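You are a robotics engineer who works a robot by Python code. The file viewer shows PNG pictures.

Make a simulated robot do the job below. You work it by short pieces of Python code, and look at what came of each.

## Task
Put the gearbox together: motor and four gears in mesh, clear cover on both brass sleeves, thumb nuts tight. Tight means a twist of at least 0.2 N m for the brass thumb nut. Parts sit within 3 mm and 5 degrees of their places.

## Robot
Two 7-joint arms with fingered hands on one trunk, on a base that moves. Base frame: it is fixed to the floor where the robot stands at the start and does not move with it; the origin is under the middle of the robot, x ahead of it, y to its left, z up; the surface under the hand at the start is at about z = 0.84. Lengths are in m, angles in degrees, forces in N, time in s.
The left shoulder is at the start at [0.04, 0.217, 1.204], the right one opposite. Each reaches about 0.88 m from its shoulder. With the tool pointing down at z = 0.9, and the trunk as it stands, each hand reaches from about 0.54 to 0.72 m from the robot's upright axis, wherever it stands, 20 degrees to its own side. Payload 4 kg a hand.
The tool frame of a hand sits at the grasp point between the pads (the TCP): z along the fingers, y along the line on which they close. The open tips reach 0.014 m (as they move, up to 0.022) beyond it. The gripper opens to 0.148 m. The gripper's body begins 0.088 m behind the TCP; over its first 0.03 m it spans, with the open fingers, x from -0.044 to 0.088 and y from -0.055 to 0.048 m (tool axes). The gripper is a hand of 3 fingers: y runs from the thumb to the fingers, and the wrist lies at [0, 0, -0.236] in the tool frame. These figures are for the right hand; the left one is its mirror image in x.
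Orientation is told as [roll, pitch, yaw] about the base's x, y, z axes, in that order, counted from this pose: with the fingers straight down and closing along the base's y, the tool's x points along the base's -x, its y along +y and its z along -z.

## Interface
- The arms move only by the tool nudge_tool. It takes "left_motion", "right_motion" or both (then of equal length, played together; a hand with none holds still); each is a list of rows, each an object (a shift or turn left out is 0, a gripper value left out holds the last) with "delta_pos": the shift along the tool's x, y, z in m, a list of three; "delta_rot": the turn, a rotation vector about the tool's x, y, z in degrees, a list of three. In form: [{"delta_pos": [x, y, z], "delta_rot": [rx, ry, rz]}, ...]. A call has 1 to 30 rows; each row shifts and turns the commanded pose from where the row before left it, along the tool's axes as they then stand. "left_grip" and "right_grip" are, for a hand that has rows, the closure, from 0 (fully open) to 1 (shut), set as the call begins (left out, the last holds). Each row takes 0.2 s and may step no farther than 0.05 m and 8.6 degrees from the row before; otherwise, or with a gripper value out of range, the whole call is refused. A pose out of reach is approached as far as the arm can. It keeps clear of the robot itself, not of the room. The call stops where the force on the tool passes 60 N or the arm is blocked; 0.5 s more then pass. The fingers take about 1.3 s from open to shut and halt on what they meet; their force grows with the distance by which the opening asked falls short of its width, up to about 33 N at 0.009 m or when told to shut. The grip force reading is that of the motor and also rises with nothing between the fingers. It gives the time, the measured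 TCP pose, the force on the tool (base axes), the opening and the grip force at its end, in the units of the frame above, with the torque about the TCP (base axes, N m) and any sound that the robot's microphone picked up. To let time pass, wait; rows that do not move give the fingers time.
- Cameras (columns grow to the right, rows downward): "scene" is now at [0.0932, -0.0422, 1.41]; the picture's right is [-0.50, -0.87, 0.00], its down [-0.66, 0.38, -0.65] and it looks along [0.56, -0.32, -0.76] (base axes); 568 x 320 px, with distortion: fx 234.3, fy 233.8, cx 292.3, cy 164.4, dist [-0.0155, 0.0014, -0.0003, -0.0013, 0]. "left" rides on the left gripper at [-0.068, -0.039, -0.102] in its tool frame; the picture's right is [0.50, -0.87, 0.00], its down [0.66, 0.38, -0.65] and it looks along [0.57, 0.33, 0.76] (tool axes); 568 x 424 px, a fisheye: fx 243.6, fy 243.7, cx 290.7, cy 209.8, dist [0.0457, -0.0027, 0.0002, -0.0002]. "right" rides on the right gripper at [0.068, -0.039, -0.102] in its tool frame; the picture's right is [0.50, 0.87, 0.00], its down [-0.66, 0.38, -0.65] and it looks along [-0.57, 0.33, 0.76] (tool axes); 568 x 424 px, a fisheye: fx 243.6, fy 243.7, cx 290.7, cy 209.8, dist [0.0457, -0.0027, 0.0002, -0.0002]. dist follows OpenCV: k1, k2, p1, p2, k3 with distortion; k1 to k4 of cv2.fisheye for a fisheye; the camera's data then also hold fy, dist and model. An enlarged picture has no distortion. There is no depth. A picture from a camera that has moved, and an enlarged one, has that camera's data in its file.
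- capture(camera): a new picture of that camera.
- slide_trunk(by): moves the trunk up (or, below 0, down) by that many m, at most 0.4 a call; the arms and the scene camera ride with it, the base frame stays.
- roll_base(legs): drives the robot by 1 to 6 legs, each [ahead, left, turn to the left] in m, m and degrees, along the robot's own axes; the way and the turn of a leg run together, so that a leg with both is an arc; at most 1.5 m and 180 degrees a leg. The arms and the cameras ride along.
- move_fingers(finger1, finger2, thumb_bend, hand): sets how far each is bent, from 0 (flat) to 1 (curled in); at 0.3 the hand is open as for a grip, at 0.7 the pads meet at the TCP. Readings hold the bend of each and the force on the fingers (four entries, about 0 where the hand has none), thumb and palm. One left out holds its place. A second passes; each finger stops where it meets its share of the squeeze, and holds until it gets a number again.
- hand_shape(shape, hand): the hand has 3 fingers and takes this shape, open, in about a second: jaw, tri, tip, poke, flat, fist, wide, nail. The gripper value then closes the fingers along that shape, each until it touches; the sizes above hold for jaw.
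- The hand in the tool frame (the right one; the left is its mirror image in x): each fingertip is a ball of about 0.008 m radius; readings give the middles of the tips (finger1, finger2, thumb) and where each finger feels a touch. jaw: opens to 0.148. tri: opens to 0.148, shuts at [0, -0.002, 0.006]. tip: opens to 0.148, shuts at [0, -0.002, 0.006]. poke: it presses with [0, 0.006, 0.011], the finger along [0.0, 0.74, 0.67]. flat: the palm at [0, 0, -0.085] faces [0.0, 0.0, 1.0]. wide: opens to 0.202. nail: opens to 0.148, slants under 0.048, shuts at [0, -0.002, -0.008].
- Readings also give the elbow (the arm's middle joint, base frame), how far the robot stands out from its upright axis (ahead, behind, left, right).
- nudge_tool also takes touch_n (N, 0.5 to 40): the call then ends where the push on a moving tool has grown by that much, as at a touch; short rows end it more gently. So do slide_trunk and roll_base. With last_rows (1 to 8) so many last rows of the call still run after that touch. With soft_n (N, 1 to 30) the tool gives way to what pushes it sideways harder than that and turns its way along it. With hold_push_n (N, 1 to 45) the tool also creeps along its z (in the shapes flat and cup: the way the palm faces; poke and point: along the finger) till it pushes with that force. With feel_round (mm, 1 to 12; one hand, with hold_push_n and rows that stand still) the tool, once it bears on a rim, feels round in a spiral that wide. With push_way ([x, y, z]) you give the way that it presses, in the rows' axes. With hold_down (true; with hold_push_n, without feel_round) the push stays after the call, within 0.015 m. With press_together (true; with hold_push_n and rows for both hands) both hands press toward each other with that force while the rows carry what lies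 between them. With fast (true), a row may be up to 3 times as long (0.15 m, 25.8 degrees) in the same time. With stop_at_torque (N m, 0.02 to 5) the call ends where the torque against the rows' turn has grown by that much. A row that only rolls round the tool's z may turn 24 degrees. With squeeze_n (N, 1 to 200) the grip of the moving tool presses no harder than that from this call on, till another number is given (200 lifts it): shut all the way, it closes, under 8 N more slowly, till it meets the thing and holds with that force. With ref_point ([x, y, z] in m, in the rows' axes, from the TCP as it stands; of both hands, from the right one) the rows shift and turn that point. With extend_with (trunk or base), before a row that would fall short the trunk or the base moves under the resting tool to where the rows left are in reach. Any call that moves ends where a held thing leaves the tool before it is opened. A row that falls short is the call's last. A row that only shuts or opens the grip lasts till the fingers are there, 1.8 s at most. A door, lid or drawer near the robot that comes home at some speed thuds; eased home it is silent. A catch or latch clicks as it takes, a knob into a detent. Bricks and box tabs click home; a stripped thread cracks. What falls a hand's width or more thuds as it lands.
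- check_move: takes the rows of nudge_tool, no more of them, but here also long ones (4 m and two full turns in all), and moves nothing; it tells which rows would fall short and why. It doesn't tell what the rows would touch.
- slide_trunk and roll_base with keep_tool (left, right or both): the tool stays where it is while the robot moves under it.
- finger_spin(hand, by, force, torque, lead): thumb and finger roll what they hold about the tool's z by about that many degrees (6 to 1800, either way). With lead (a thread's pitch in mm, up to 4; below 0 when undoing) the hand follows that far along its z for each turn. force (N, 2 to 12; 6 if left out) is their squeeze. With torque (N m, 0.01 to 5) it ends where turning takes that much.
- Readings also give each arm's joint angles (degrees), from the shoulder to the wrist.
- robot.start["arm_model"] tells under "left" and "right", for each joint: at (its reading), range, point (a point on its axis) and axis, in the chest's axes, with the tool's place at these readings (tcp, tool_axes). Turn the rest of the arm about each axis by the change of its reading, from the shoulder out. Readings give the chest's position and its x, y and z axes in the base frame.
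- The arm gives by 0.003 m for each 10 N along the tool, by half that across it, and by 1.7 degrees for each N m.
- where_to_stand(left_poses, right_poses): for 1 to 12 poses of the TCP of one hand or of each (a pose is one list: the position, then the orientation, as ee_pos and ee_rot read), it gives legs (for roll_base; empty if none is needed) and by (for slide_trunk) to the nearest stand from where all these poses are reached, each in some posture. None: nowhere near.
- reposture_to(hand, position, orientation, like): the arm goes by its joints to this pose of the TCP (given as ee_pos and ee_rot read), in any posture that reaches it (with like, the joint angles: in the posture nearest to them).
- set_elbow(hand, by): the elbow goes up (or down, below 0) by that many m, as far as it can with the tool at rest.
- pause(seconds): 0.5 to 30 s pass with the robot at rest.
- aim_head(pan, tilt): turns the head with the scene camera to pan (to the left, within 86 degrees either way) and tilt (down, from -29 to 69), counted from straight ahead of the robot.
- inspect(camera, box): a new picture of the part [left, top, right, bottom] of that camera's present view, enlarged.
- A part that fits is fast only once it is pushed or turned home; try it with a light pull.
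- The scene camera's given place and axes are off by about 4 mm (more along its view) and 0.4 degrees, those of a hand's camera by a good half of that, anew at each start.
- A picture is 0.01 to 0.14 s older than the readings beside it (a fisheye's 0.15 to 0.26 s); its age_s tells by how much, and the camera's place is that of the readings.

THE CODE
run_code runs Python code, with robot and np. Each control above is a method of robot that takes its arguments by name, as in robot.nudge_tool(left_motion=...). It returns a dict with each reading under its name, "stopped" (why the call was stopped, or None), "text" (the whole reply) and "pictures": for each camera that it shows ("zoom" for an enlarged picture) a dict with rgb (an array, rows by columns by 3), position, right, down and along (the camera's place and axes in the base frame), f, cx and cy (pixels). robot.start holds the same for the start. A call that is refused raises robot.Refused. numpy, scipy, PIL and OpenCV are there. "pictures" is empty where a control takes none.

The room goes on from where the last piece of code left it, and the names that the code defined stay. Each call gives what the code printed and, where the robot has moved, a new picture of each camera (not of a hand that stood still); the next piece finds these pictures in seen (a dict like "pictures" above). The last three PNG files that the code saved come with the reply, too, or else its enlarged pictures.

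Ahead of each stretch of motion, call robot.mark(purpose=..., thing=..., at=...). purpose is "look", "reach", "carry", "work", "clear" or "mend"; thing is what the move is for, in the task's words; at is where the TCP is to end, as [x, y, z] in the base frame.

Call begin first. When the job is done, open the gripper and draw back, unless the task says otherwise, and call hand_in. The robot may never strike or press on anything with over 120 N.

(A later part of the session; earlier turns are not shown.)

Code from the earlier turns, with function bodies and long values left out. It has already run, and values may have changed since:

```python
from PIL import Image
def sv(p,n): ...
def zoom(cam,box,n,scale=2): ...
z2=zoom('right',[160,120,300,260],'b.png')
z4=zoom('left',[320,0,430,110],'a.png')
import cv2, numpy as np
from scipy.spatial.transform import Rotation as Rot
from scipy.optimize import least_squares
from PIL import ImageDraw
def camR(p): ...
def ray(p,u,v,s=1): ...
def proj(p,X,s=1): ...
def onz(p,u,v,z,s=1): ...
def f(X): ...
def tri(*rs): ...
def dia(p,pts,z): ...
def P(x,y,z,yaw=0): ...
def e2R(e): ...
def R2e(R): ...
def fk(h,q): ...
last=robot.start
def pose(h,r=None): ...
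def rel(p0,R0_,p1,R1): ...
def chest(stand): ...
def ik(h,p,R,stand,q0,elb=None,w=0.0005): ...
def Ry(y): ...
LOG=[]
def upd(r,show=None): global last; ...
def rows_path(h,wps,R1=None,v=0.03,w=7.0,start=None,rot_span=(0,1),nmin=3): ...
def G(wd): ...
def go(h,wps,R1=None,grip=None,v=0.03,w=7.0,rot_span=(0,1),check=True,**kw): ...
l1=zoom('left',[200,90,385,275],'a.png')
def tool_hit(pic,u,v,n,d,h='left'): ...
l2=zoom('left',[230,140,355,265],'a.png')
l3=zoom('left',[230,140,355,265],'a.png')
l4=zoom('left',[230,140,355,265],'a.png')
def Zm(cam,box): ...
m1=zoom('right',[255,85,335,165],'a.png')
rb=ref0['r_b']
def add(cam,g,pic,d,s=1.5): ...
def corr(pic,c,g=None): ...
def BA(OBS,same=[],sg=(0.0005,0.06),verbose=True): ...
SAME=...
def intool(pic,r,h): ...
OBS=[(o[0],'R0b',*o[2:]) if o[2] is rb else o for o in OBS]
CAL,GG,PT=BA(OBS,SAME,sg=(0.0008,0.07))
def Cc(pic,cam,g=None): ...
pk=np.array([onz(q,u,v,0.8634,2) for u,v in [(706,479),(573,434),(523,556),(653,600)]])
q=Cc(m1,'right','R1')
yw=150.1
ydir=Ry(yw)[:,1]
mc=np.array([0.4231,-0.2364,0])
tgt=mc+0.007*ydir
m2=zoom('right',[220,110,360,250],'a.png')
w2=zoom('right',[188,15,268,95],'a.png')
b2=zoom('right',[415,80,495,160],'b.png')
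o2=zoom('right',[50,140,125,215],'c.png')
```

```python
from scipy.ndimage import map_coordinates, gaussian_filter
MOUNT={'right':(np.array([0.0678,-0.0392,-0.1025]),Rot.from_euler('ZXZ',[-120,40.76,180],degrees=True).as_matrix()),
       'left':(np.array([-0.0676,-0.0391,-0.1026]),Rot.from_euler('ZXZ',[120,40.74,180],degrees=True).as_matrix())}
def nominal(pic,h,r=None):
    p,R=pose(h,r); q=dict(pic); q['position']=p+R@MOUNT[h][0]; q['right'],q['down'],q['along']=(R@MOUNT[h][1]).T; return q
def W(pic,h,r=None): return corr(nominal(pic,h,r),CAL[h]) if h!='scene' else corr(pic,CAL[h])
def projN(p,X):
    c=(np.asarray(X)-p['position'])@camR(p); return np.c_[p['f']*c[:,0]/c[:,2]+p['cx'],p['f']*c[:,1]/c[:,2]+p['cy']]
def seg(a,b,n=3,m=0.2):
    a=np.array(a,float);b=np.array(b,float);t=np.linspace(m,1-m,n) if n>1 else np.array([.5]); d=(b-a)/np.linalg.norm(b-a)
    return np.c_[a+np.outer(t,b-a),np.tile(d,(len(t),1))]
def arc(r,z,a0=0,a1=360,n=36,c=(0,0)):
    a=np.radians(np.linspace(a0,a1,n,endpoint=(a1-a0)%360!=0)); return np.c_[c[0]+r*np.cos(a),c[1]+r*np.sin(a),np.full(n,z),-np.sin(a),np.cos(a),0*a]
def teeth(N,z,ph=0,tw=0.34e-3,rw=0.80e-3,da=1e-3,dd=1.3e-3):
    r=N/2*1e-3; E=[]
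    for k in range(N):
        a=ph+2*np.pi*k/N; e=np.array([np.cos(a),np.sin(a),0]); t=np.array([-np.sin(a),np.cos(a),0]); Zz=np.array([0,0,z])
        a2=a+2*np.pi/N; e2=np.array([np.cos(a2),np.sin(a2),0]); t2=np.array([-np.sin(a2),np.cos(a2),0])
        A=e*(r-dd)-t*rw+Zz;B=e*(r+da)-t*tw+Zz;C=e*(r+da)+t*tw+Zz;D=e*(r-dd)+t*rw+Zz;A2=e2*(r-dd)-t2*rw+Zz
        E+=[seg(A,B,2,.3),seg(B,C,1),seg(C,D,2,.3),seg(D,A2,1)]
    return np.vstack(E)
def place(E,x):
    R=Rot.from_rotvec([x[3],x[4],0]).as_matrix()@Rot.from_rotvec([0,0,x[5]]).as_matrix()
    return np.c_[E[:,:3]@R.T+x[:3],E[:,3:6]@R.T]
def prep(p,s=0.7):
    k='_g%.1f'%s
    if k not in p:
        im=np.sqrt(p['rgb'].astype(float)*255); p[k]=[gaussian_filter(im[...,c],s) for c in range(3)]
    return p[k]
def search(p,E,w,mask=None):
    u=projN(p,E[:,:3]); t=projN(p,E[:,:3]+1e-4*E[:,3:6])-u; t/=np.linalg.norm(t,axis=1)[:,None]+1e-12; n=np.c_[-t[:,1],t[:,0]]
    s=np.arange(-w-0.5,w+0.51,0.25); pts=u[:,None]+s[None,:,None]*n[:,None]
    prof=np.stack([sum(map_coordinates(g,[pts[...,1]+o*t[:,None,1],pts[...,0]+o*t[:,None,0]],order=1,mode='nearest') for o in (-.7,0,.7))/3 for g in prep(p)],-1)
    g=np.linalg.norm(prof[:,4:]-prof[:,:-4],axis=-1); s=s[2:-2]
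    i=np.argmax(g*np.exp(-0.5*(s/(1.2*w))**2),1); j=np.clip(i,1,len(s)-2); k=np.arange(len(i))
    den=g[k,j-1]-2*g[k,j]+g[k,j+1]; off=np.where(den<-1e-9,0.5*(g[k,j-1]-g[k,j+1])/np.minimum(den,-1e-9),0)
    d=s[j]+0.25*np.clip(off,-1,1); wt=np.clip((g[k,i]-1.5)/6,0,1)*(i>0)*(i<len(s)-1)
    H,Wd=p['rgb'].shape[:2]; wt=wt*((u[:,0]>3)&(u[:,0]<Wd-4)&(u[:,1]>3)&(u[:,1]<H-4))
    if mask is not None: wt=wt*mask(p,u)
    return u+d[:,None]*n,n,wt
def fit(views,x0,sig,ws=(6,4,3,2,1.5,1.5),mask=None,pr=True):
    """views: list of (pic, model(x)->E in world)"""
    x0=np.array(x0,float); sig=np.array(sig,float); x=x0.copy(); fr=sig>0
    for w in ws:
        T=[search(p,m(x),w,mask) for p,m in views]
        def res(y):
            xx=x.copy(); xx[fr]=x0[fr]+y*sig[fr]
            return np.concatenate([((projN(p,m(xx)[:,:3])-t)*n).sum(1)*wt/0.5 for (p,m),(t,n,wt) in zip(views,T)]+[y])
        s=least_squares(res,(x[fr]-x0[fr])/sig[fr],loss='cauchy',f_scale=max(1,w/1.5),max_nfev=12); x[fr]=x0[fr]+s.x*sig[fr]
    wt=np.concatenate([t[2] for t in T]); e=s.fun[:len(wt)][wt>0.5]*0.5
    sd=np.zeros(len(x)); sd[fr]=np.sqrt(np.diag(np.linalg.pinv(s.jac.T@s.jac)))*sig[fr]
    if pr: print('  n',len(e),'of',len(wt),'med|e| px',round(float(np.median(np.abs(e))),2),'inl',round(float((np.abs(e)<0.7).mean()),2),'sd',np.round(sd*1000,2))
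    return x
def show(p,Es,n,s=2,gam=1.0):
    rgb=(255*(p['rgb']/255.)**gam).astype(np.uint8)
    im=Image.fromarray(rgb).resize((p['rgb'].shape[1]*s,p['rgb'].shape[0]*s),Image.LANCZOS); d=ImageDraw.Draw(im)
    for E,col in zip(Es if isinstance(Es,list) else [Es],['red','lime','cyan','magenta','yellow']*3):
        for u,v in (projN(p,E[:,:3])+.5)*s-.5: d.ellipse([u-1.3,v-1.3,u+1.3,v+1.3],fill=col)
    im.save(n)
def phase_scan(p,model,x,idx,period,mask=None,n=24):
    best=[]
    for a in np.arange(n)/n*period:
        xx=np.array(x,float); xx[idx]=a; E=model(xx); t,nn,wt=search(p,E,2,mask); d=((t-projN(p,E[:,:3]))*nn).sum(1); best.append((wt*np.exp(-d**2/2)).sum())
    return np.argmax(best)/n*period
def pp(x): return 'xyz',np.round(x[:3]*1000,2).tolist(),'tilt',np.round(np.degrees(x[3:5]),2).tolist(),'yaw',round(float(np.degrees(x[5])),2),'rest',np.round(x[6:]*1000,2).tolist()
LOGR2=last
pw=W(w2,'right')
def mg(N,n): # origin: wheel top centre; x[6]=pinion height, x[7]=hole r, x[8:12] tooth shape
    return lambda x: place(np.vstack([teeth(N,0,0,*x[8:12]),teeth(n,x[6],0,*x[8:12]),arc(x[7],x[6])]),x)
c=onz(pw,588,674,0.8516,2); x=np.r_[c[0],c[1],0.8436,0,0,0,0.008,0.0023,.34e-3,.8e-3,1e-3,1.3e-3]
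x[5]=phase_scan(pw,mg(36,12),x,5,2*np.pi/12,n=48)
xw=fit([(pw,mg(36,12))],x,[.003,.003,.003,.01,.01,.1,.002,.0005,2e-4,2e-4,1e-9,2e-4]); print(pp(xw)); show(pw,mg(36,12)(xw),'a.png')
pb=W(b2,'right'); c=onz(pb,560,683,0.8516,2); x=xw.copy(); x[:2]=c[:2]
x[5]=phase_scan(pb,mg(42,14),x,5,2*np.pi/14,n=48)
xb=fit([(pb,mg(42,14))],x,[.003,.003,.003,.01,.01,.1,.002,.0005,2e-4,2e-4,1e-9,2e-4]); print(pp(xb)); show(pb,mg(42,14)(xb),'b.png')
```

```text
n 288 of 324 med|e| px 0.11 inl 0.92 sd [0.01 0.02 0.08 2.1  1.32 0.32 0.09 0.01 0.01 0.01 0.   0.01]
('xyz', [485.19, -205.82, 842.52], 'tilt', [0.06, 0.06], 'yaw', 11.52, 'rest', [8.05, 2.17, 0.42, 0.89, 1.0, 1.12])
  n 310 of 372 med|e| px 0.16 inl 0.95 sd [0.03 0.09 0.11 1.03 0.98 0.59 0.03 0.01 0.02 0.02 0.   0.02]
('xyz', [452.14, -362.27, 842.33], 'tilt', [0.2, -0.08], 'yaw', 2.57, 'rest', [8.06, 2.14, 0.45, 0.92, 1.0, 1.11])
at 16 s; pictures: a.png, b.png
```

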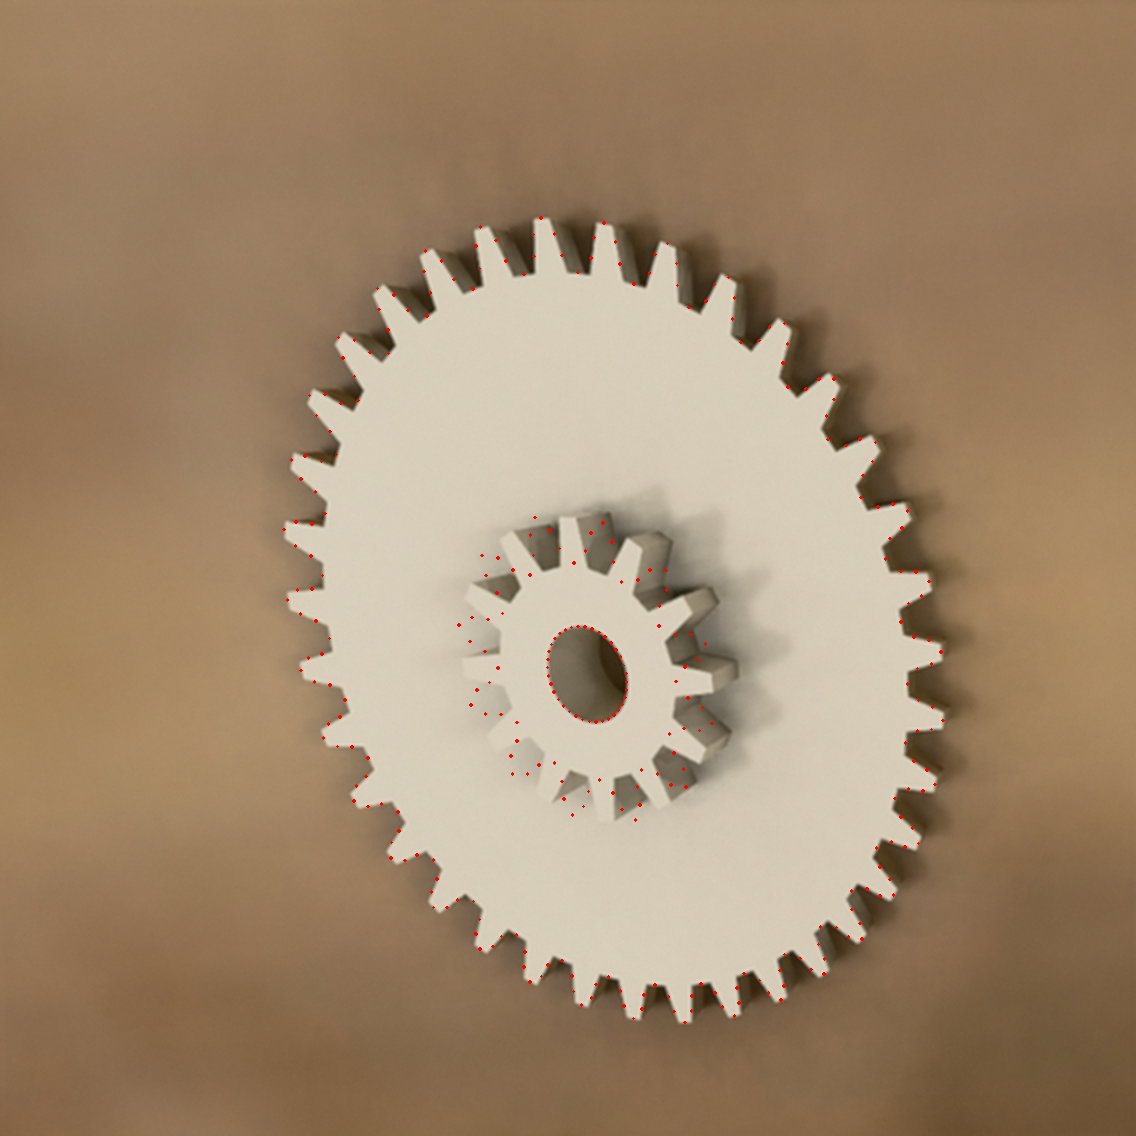

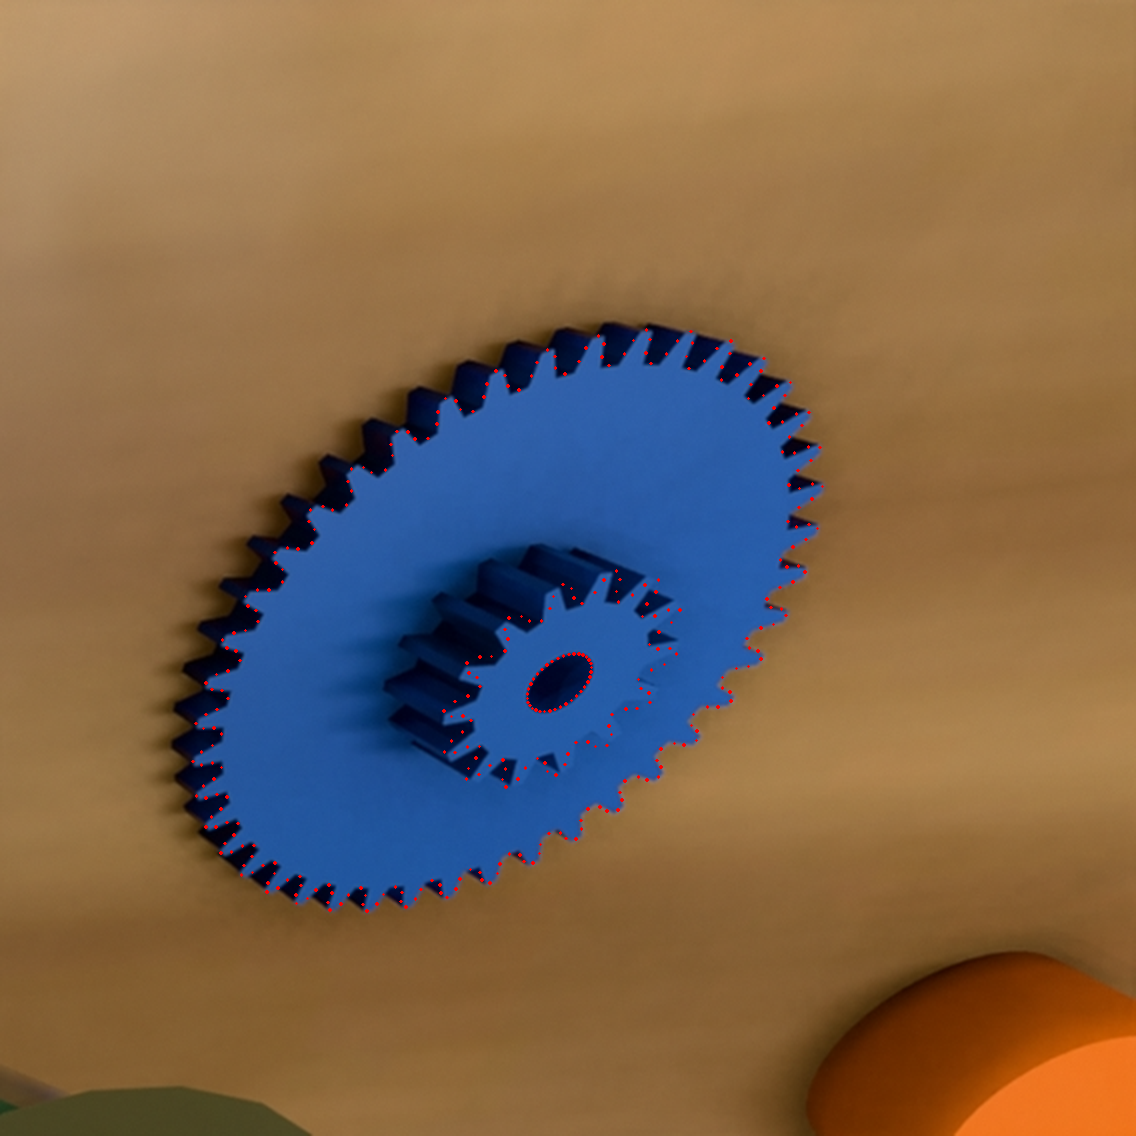

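```python
print(intool(w2,last,'right'))
# use TCP-derived camera poses, averaged with the reported ones
GR={'R0':robot.start,'R0b':LOG[3],'R1':LOG[4],'L0':robot.start,'L1':LOG[0],'L2':LOG[1]}
def avgpic(pic,h,r):
    n=nominal(pic,h,r); q=dict(pic); q['position']=(n['position']+pic['position'])/2
    M=(camR(n)+camR(pic))/2; q['right'],q['down'],q['along']=M.T; return q
OBS0=list(OBS)
OBS=[o if o[0]=='scene' else (o[0],o[1],avgpic(o[2],o[0],GR[o[1]]),*o[3:]) for o in OBS0]
def addh(h,g,pic,d,s=1.5,r=None): add(h,g,avgpic(pic,h,r or last),d,s)
addh('right','R2',w2,{'white':(588,674)},1); addh('right','R2',b2,{'blue':(560,683)},1); addh('right','R2',o2,{'orange':(590,673)},1); addh('right','R2',m2,{'motor':(512,524),'nut1':(650,806)})
CAL,GG,PT=BA(OBS,SAME,sg=(0.0006,0.06))
for k in ('white','blue','orange','motor','nut1','s1','At'): print(k,PT[k])
pm=W(m2,'right')
for z in (0.864,0.865,0.866):
    C=np.array([onz(pm,u,v,z,2) for u,v in [(492,309),(662,400),(378,503)]]); print(z,(C[1]+C[2])/2,np.linalg.norm(C[1]-C[2]),np.degrees(np.arctan2(*(C[1]-C[0])[1::-1])))
print(onz(pm,512,524,0.8755,2),onz(pm,508,174,0.839,2),onz(pm,492,309,0.865,2))
```

```text
(array([  67. ,  -38.7, -104. ]), array([-120.08,   40.85, -179.83]))
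left [-2.03 -3.03 -0.27] [-0.2   0.09 -0.07] sd [1.2 1.6 1.7]
right [-0.33  2.14 -0.08] [ 0.04  0.09 -0.12] sd [0.6 1.5 1.6]
scene [ 5.21 -1.17  0.24] [-0.01  0.25  0.03] sd [1.8 2.  2. ]
L0 [-0.34  0.11  0.11] [0.01 0.03 0.01]
L1 [ 0.89 -0.55 -0.57] [-0.02 -0.02 -0.  ]
L2 [-0.24  0.45  0.32] [ 0.01  0.   -0.  ]
R0 [-0.14  0.49  0.22] [ 0.   -0.01  0.02]
R0b [ 0.12 -0.47 -0.13] [-0.04 -0.01 -0.02]
R1 [ 0.13 -0.59 -0.15] [-0.04  0.01 -0.01]
R2 [-0.23  0.66  0.14] [-0.   -0.01  0.02]
S0 [-0.03 -0.1   0.02] [-0.  0. -0.]
rms 0.5590060073121648 []
white [ 0.4844 -0.2047  0.8517]
blue [ 0.4515 -0.361   0.8517]
orange [ 0.4027 -0.0556  0.8518]
motor [ 0.4237 -0.237   0.8764]
nut1 [ 0.3762 -0.2495  0.8528]
s1 [ 0.6015 -0.3677  0.9108]
At [ 0.596  -0.322   0.9229]
0.864 [ 0.424  -0.2376  0.864 ] 0.024440438643919142 -119.85782015291085
0.865 [ 0.4246 -0.2377  0.865 ] 0.024250457051642253 -119.8578201529109
0.866 [ 0.4252 -0.2377  0.866 ] 0.024060475459365363 -119.85782015291095
[ 0.4246 -0.2376  0.8755] [ 0.4365 -0.2365  0.839 ] [ 0.4366 -0.236   0.865 ]
at 16 s; pictures: none, as the robot has not moved
```

```python
def B(r_mm): return 0.7-(r_mm-8)/185
robot.mark(purpose='reach',thing='motor',at=[0.4212,-0.2438,0.866])
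r=go('right',[[0.4212,-0.2438,0.866]],v=0.01)
r=upd(robot.move_fingers(finger1=B(17.5),finger2=B(17.5),thumb_bend=B(29),hand='right'),'right')
m3=zoom('right',[230,125,350,245],'a.png')
```

```text
right t 16.9 stop: None | pos [0.4197, -0.243, 0.8684] rot [0.0, -0.2, 150.1] F [-0.3, 0.0, 0.5] M [0.02, 0.07, -0.01] w 0.0509 gf 0.1
   tips [[0.0282, 0.0158, 0.0049], [-0.0284, 0.0156, 0.005], [0.0, -0.0331, 0.006]] bend [0.57, 0.57, 0.56] ff [0.0, 1.0, 0.0, 0.0, 0.0, 0.0] q [69.1, 51.6, -82.4, 118.0, -139.6, 106.9, -28.4]
    ['left_touch: [[-0.0085, 0.0045, 0.0056], [0.0053, 0.0044, 0.0055], [-0.0007, -0.0069, 0.0054]]', 'right_touch: [-, [-0.0257, 0.0181, 0.0146], -]', "right joints allow a turn about the tool's z of: [220.0, -160.0]"]
right t 18.3 stop: None | pos [0.4197, -0.2433, 0.8681] rot [0.0, -0.2, 150.1] F [-0.3, -0.2, 0.4] M [0.01, -0.03, -0.01] w 0.0287 gf 0.1
   tips [[0.0168, 0.0102, 0.0062], [-0.0168, 0.01, 0.0061], [-0.0002, -0.0296, 0.006]] bend [0.64, 0.64, 0.58] ff [0.1, 0.0, 0.0, 0.0, 0.0, 0.0] q [69.1, 51.7, -82.4, 118.0, -139.7, 106.9, -28.4]
    ['left_mean force: [0.0, 0.16, -0.14]', 'left_touch: [[-0.0068, 0.0054, 0.006], [0.0043, 0.0038, 0.0059], [-0.0008, -0.0062, 0.0058]]', 'right_mean force: [0.09, 0.25, 0.2]']
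at 18 s; pictures: scene, right, a.png
```

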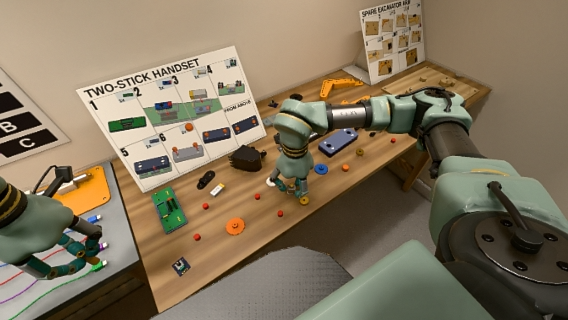

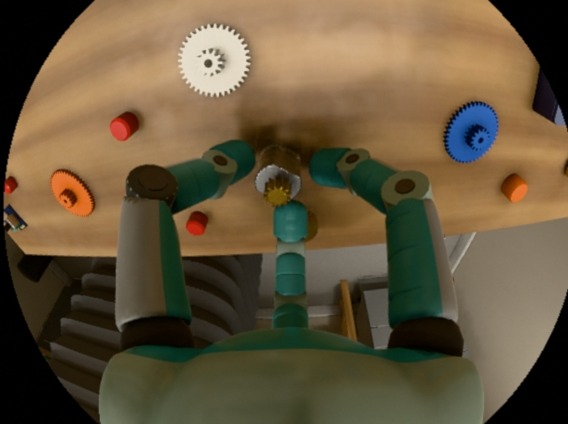

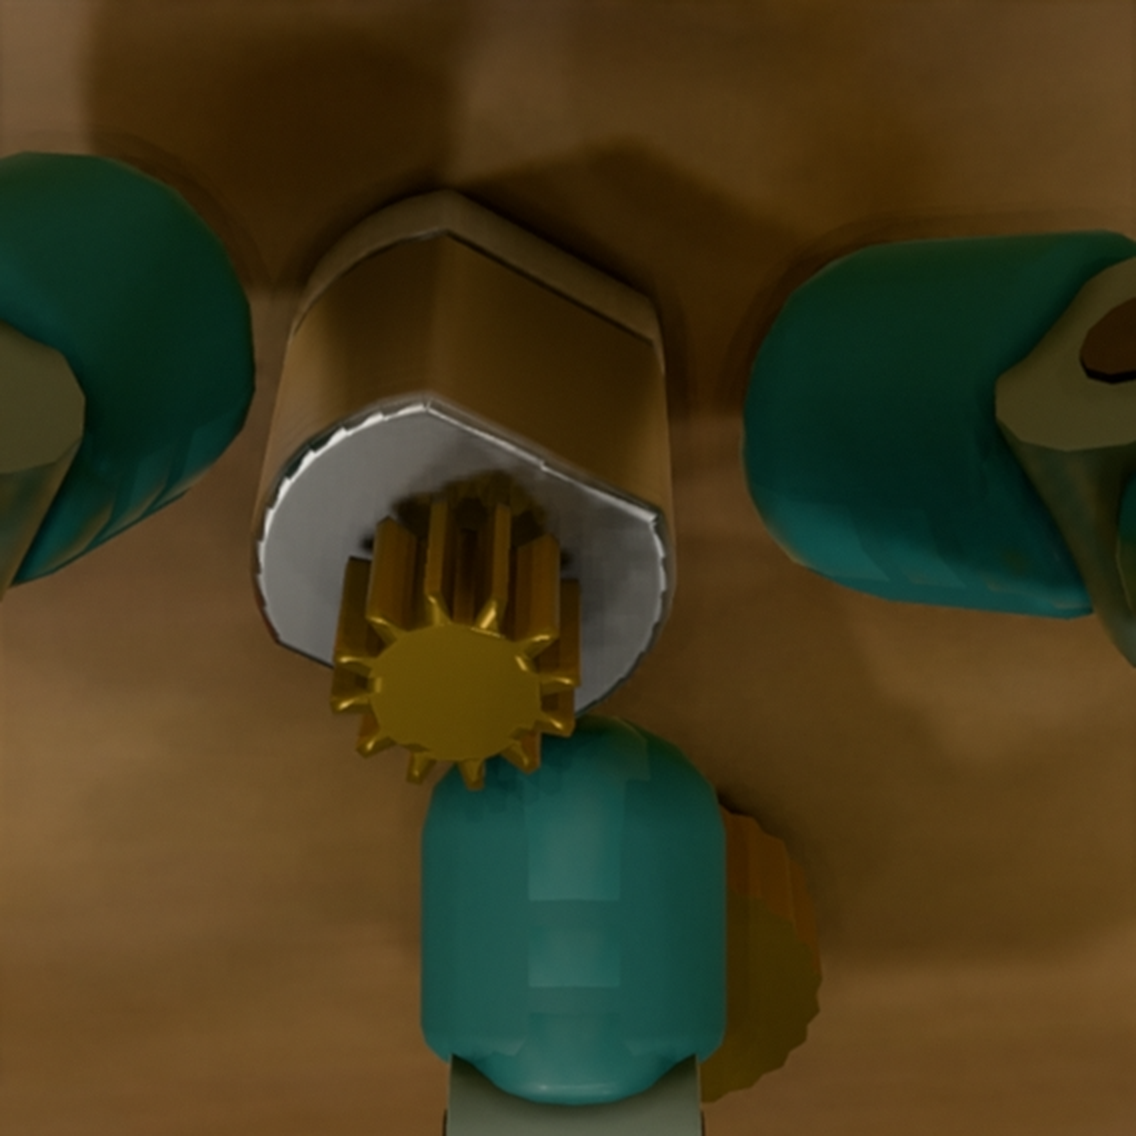

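```python
TS=(0.42e-3,0.89e-3,1e-3,1.12e-3)
def wheel(N): 
    E=teeth(N,0,0,*TS); return lambda x: place(E,x)
def autozoom(h,X,half=40):
    p=robot.capture(camera=h)['pictures'][h]; u,v=proj(W(p,h),X)
    H,Wd=p['rgb'].shape[:2]; hx=half if h!='scene' else half*568/320
    u=np.clip(u,hx,Wd-hx); v=np.clip(v,half,H-half)
    return Zm(h,[u-hx,v-half,u+hx,v+half])
w3=autozoom('right',xw[:3],45); pw=W(w3,'right')
x=xw[:6].copy(); xw3=fit([(pw,wheel(36))],x,[.003,.003,.003,.01,.01,.02],ws=(10,8,6,4,3,2,1.5,1.5)); print(pp(xw3)); show(pw,wheel(36)(xw3),'b.png')
pm=W(m3,'right')
def T(X,h='right'):
    p,R=pose(h); return np.round(1000*R.T@(np.array(X)-p),2)
zt=xw3[2]-0.004
for z in (zt+0.025,zt+0.026,zt+0.027):
    C=np.array([onz(pm,u,v,z,2) for u,v in [(428,397),(663,516),(277,646)]]); print(z,T((C[1]+C[2])/2),np.linalg.norm(C[1]-C[2]),np.degrees(np.arctan2(*(C[1]-C[0])[1::-1])),T(C[0]))
print(T(onz(pm,452,189,zt,2)),T(onz(pm,456,693,zt+0.037,2)))
```

```text
n 91 of 216 med|e| px 0.47 inl 0.67 sd [0.02 0.05 0.18 5.49 6.46 1.36]
('xyz', [485.48, -206.01, 844.09], 'tilt', [0.65, 0.18], 'yaw', 9.69, 'rest', [])
0.865088681737767 [-1.35 -6.94  3.02] 0.025027251484340887 -120.28588795801014 [  8.64 -14.68   2.98]
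0.866088681737767 [-0.72 -7.24  2.01] 0.02479278553916627 -120.28588795801006 [  9.18 -14.9    1.98]
0.867088681737767 [-0.09 -7.54  1.01] 0.02455831959399165 -120.28588795801019 [  9.72 -15.13   0.98]
[  9.35 -14.76  27.98] [-0.5  -7.47 -8.99]
at 18 s; pictures: b.png
```

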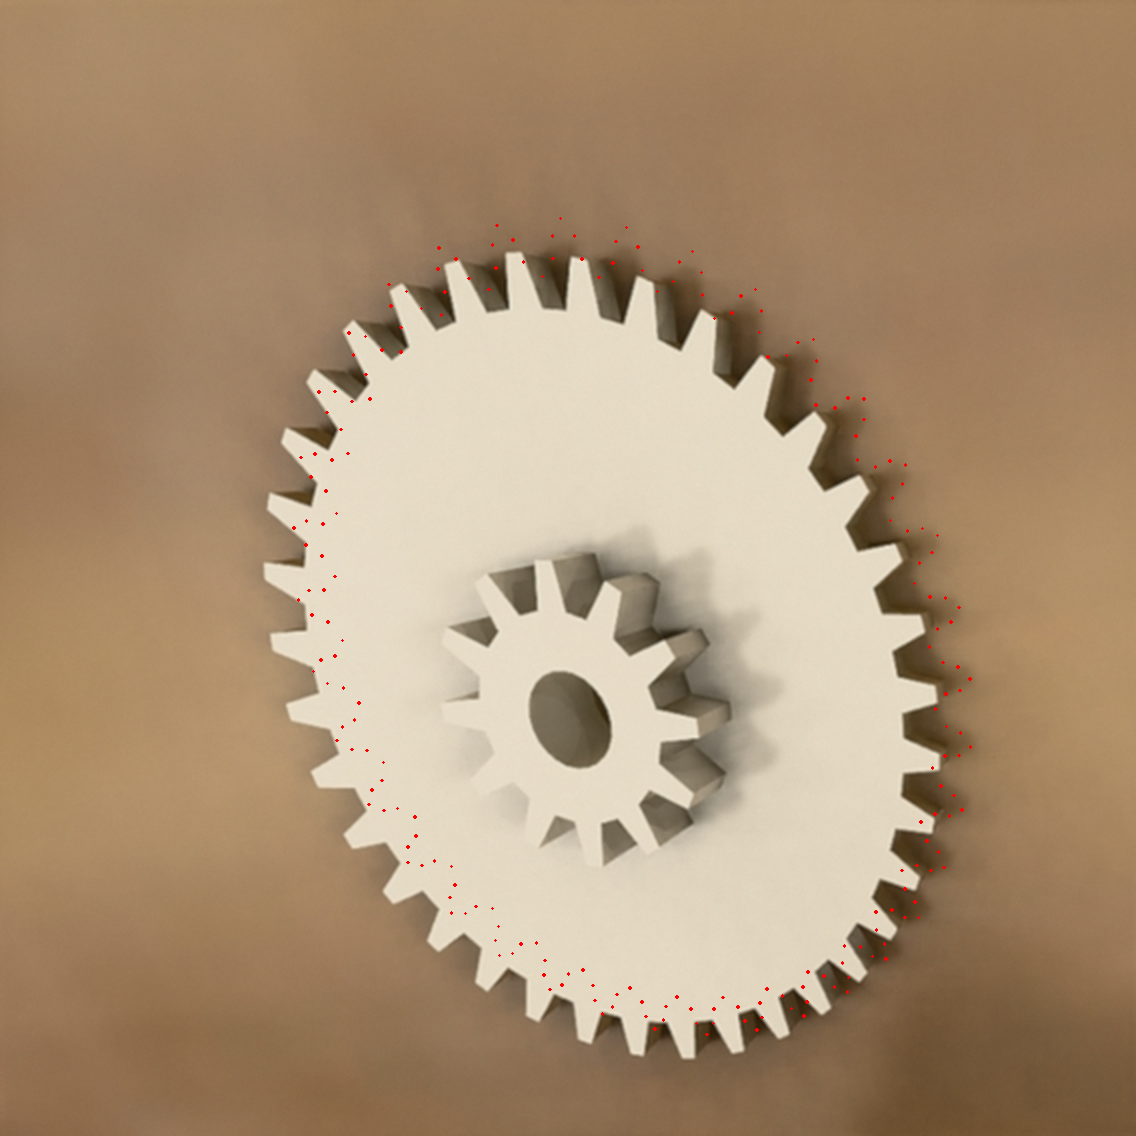

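```python
def grads(p,s=1.0):
    k='_d%.1f'%s
    if k not in p:
        g=prep(p,s); p[k]=(np.stack([np.gradient(a,axis=1) for a in g],-1).astype(np.float32),np.stack([np.gradient(a,axis=0) for a in g],-1).astype(np.float32))
    return p[k]
def shift_score(p,E,R=30,step=2,cap=6,s=1.2):
    gx,gy=grads(p,s); H,Wd=gx.shape[:2]
    u=projN(p,E[:,:3]); t=projN(p,E[:,:3]+1e-4*E[:,3:6])-u; t/=np.linalg.norm(t,axis=1)[:,None]+1e-12; n=np.c_[-t[:,1],t[:,0]].astype(np.float32); t=t.astype(np.float32)
    d=np.arange(-R,R+1,step); D=np.stack(np.meshgrid(d,d),-1).reshape(-1,2)
    U=np.round(u).astype(int)[None]+D[:,None]; ok=(U[...,0]>=0)&(U[...,0]<Wd)&(U[...,1]>=0)&(U[...,1]<H)
    U[...,0]=np.clip(U[...,0],0,Wd-1);U[...,1]=np.clip(U[...,1],0,H-1)
    a=gx[U[...,1],U[...,0]];b=gy[U[...,1],U[...,0]]
    gn=np.linalg.norm(a*n[None,:,0,None]+b*n[None,:,1,None],axis=-1); gt=np.linalg.norm(a*t[None,:,0,None]+b*t[None,:,1,None],axis=-1)
    sc=(np.clip(gn-gt,0,cap)*ok).mean(1); i=np.argmax(sc); return sc[i],D[i]
def coarse(p,model,x,R=40,period=None,nph=8,dz=(0,),step=2):
    best=(-1,)
    for dd in dz:
      for a in ([0] if period is None else np.arange(nph)/nph*period):
        xx=np.array(x,float); xx[5]+=a; v=xx[:3]-p['position']; xx[:3]+=v/np.linalg.norm(v)*dd
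        sc,D=shift_score(p,model(xx),R,step)
        if sc>best[0]: best=(sc,D,xx)
    sc,D,xx=best; c=model(xx)[:,:3].mean(0); u=projN(p,c[None])[0]+D; o,d=ray(p,*u)
    xx[:3]+=o+d*np.linalg.norm(c-o)-c
    return xx
S6=[.003,.003,.003,.02,.02,.05]
x=coarse(pw,wheel(36),xw[:6]); xw3=fit([(pw,wheel(36))],x,S6); print(pp(xw3)); show(pw,wheel(36)(xw3),'b.png',1)
zt=xw3[2]-0.004
for z in (zt+0.025,zt+0.026,zt+0.027):
    C=np.array([onz(pm,u,v,z,2) for u,v in [(428,397),(663,516),(277,646)]]); print(z,T((C[1]+C[2])/2),np.linalg.norm(C[1]-C[2]),np.degrees(np.arctan2(*(C[1]-C[0])[1::-1])),T(C[0]))
print(T(onz(pm,452,189,zt,2)),T(onz(pm,456,693,zt+0.037,2)))
```

```text
n 216 of 216 med|e| px 0.1 inl 1.0 sd [0.01 0.02 0.06 1.83 1.79 0.37]
('xyz', [484.23, -204.1, 844.84], 'tilt', [0.1, 0.18], 'yaw', 11.55, 'rest', [])
0.8658374590152162 [-0.88 -7.17  2.27] 0.024851688712258464 -120.28588795801029 [  9.04 -14.84   2.23]
0.8668374590152162 [-0.25 -7.46  1.26] 0.024617222767083845 -120.28588795801026 [  9.58 -15.07   1.23]
0.8678374590152163 [ 0.39 -7.76  0.26] 0.024382756821909247 -120.28588795801019 [ 10.12 -15.29   0.23]
[  9.67 -14.89  27.23] [ 0.03 -7.72 -9.74]
at 18 s; pictures: b.png
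```

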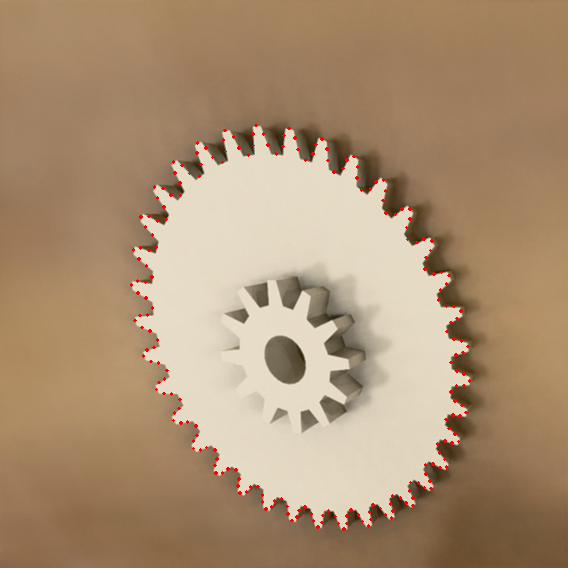

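```python
r=upd(robot.move_fingers(finger1=B(11),finger2=B(11),thumb_bend=B(21.5),hand='right'),'right')
m4=zoom('right',[230,125,350,245],'a.png')
```

```text
right t 19.8 stop: None | pos [0.4196, -0.2434, 0.8686] rot [0.1, -0.2, 150.1] F [0.0, -0.4, 2.2] M [-0.02, 0.01, 0.01] w 0.0187 gf 6.5
   tips [[0.0127, 0.0082, 0.0065], [-0.0121, 0.0079, 0.0074], [-0.0009, -0.0233, 0.0061]] bend [0.66, 0.65, 0.62] ff [3.9, 4.1, 0.1, 0.0, 4.7, 0.0] q [69.2, 51.7, -82.4, 118.0, -139.6, 106.9, -28.4]
    ['left_mean force: [-0.24, -0.05, -0.27]', 'left_touch: [[-0.0071, 0.0048, 0.0061], [0.0062, 0.003, 0.0061], [-0.001, -0.0046, 0.0062]]', 'right_mean force: [0.13, 0.01, 1.05]', 'right_touch: [[0.0095, 0.0032, 0.0063], [-0.0093, 0.0037, 0.0065], [0.0, -0.0182, 0.0059]]']
at 20 s; pictures: scene, right, a.png
```

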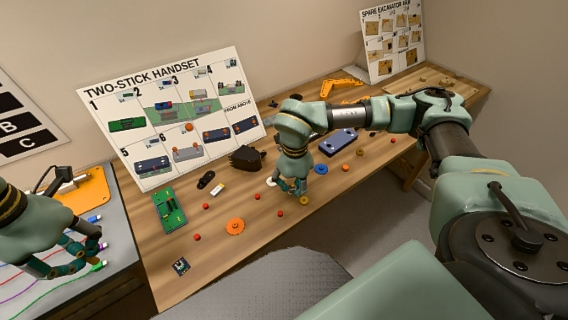

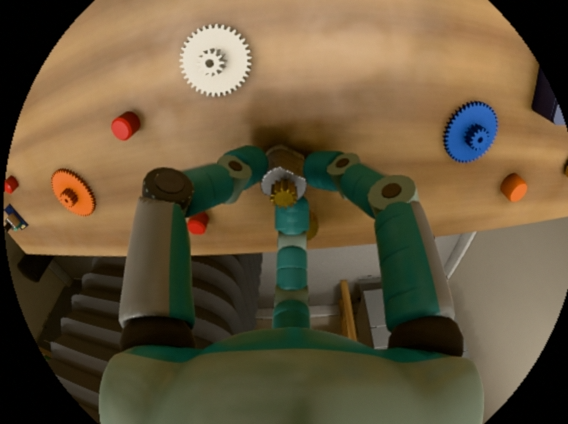

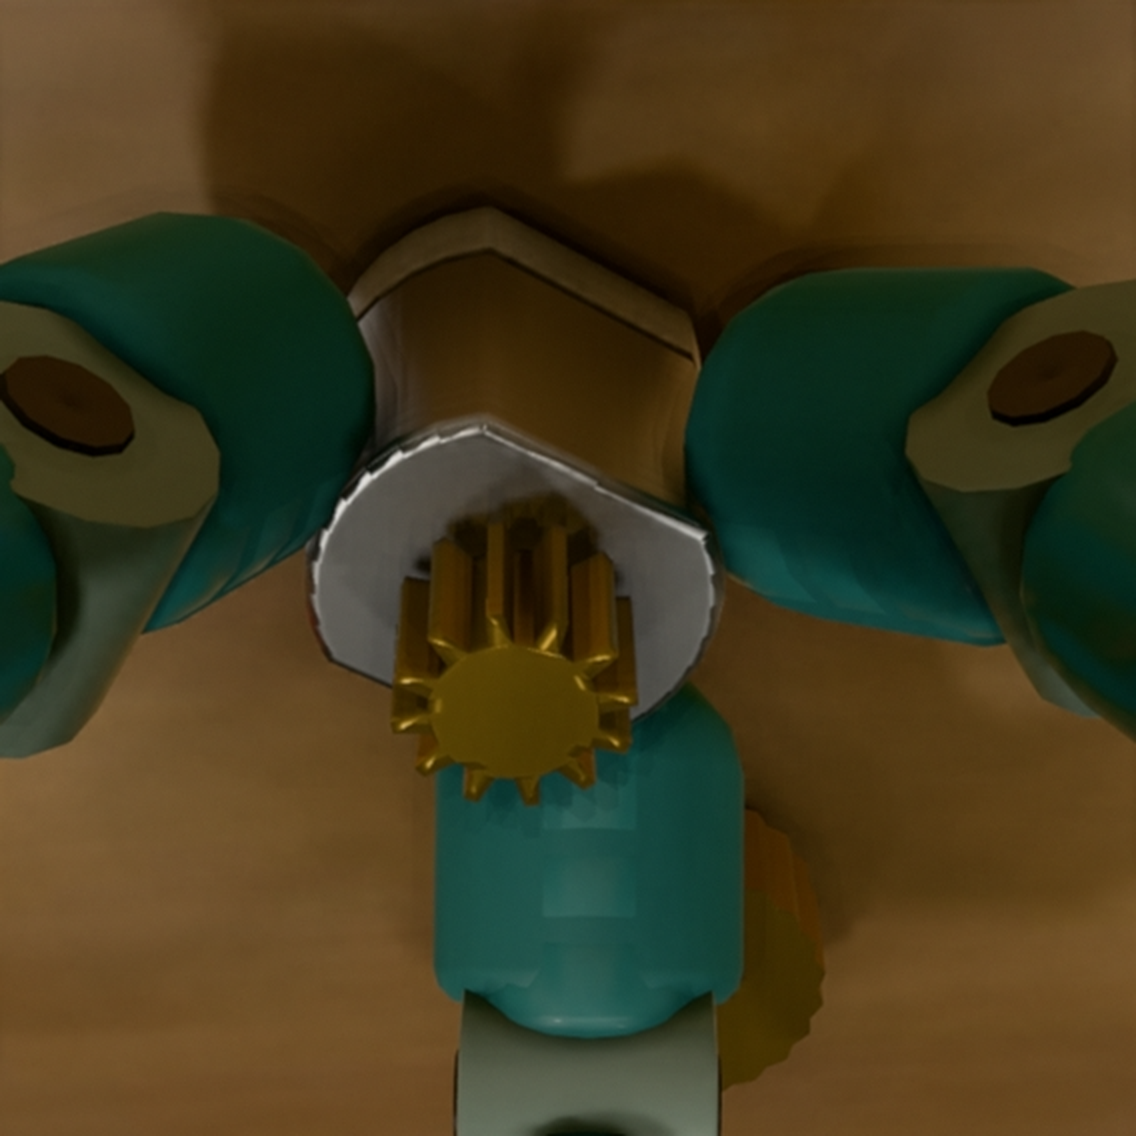

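```python
CMD={'right':(np.array([0.4201,-0.2433,0.867]),e2R([0.1,-0.1,150.1])),'left':(np.array([0.4005,0.201,1.0003]),e2R([0,-0.1,0.1]))}
def rpose(h,r=None):
    r=r or last
    return np.array(r[h+'_ee_pos'],float), e2R(r[h+'_ee_rot'])
def pose(h,r=None):
    return rpose(h,r) if r is not None else (CMD[h][0].copy(),CMD[h][1].copy())
def play(h,rows,**kw):
    r=robot.nudge_tool(**{h+'_motion':rows},**kw)
    p,R=CMD[h]
    for w in rows:
        p=p+R@np.array(w.get('delta_pos',[0,0,0.])); R=R@Rot.from_rotvec(w.get('delta_rot',[0,0,0.]),degrees=True).as_matrix()
    CMD[h]=(p,R); upd(r,h); pr,Rr=rpose(h)
    print('   cmd',np.round(p,4),np.round(R2e(R),2),'read-cmd mm',np.round(1000*(pr-p),1))
    if r['stopped'] or 'hold_push_n' in kw or 'soft_n' in kw: CMD[h]=(pr,Rr); print('   (resynced)')
    return r
def go(h,wps,R1=None,grip=None,v=0.03,w=7.0,rot_span=(0,1),check=True,nmin=3,**kw):
    rows=rows_path(h,wps,R1,v,w,rot_span=rot_span,nmin=nmin)
    assert len(rows)<=30,len(rows)
    if check:
        c=robot.check_move(**{h+'_motion':rows})
        if 'every row' not in c['text']: print('CHECK:',c['text']); raise RuntimeError('not reachable')
    if grip is not None: kw[h+'_grip']=grip
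    return play(h,rows,**kw)
def upd(r,show=None):
    global last
    last=r; LOG.append({k:v for k,v in r.items() if k!='pictures'})
    if show:
        h=show
        print(h,'t',r['clock'],'stop:',r['stopped'],'| pos',r[h+'_ee_pos'],'rot',r[h+'_ee_rot'],'F',r[h+'_contact_force'],'M',r[h+'_moment'],'w',r[h+'_width'],'gf',r[h+'_finger_force'])
        print('   tips',r[h+'_fingertips'],'ff',r[h+'_finger forces'],'q',r[h+'_joint angles'])
        o='left' if h=='right' else 'right'
        extra=[l for l in r['text'].split('\n') if (not any(l.startswith(k) for k in robot.start.keys()) or 'touch' in l) and not l.startswith(o+'_')]
        if extra: print('   ',extra)
    return r
robot.mark(purpose='carry',thing='motor',at=[0.593,-0.3446,0.955])
r=go('right',[[0.421,-0.244,0.895],[0.47,-0.275,0.955],[0.56,-0.33,0.968],[0.593,-0.3446,0.955]],Ry(96.15),v=0.028,rot_span=(0.1,0.95))
g1=zoom('right',[190,40,390,240],'a.png')
```

```text
right t 22.9 stop: None | pos [0.5928, -0.3439, 0.9559] rot [0.0, 0.1, 95.9] F [0.3, -0.5, -0.4] M [0.04, 0.03, 0.0] w 0.0187 gf 6.0
   tips [[0.0127, 0.0082, 0.0065], [-0.0121, 0.0079, 0.0074], [-0.0009, -0.0233, 0.0061]] ff [3.7, 3.7, 0.0, 0.0, 4.8, 0.1] q [82.5, 42.7, -77.9, 70.6, -136.5, 116.0, -17.6]
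    ['right_touch: [[0.0088, 0.0033, 0.0068], [-0.0088, 0.002, 0.0074], [-0.0004, -0.0178, 0.0071]]', "right joints allow a turn about the tool's z of: [200.0, -160.0]"]
   cmd [ 0.593  -0.3446  0.955 ] [ 0.    0.   96.15] read-cmd mm [-0.2  0.7  0.9]
at 23 s; pictures: scene, right, a.png
```

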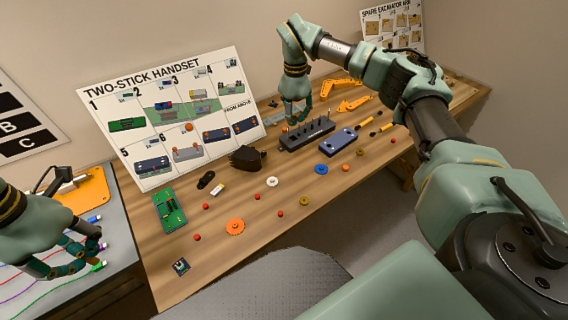

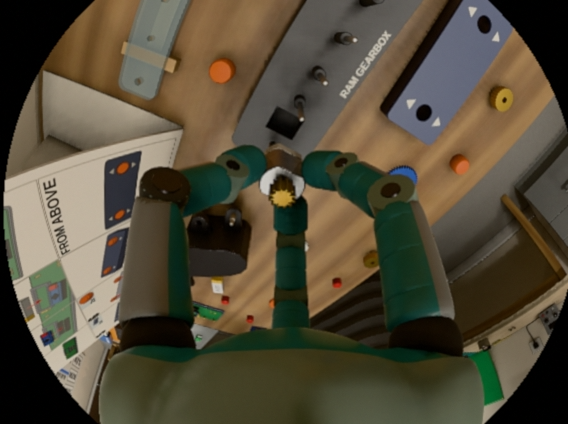

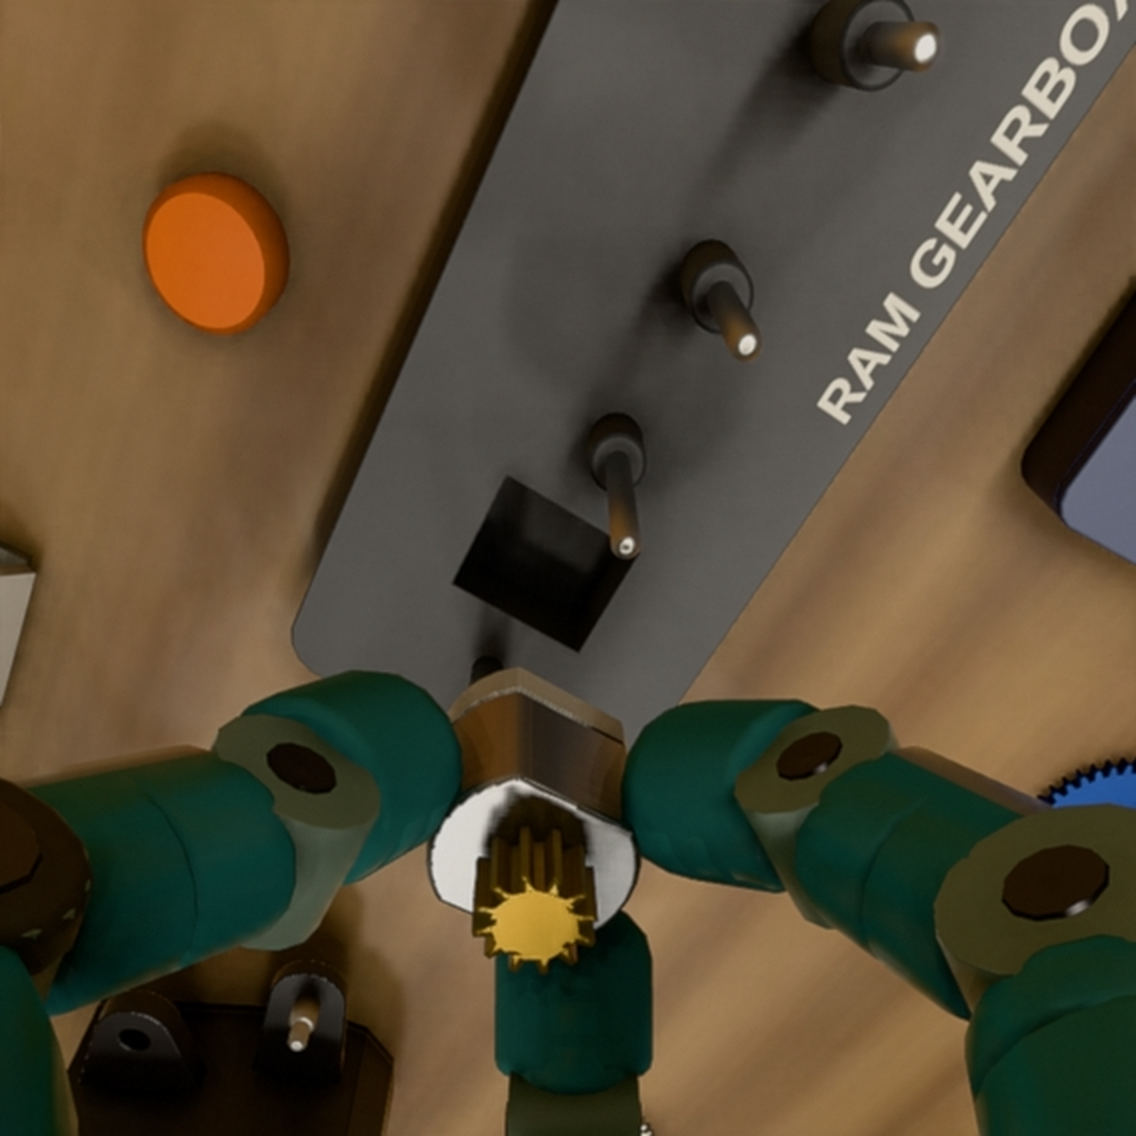

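```python
m5=zoom('right',[245,135,320,210],'a.png')
g1a=zoom('right',[255,55,345,145],'b.png')
g1b=zoom('right',[300,0,400,100],'c.png')
```

```text
at 23 s; pictures: a.png, b.png, c.png
```

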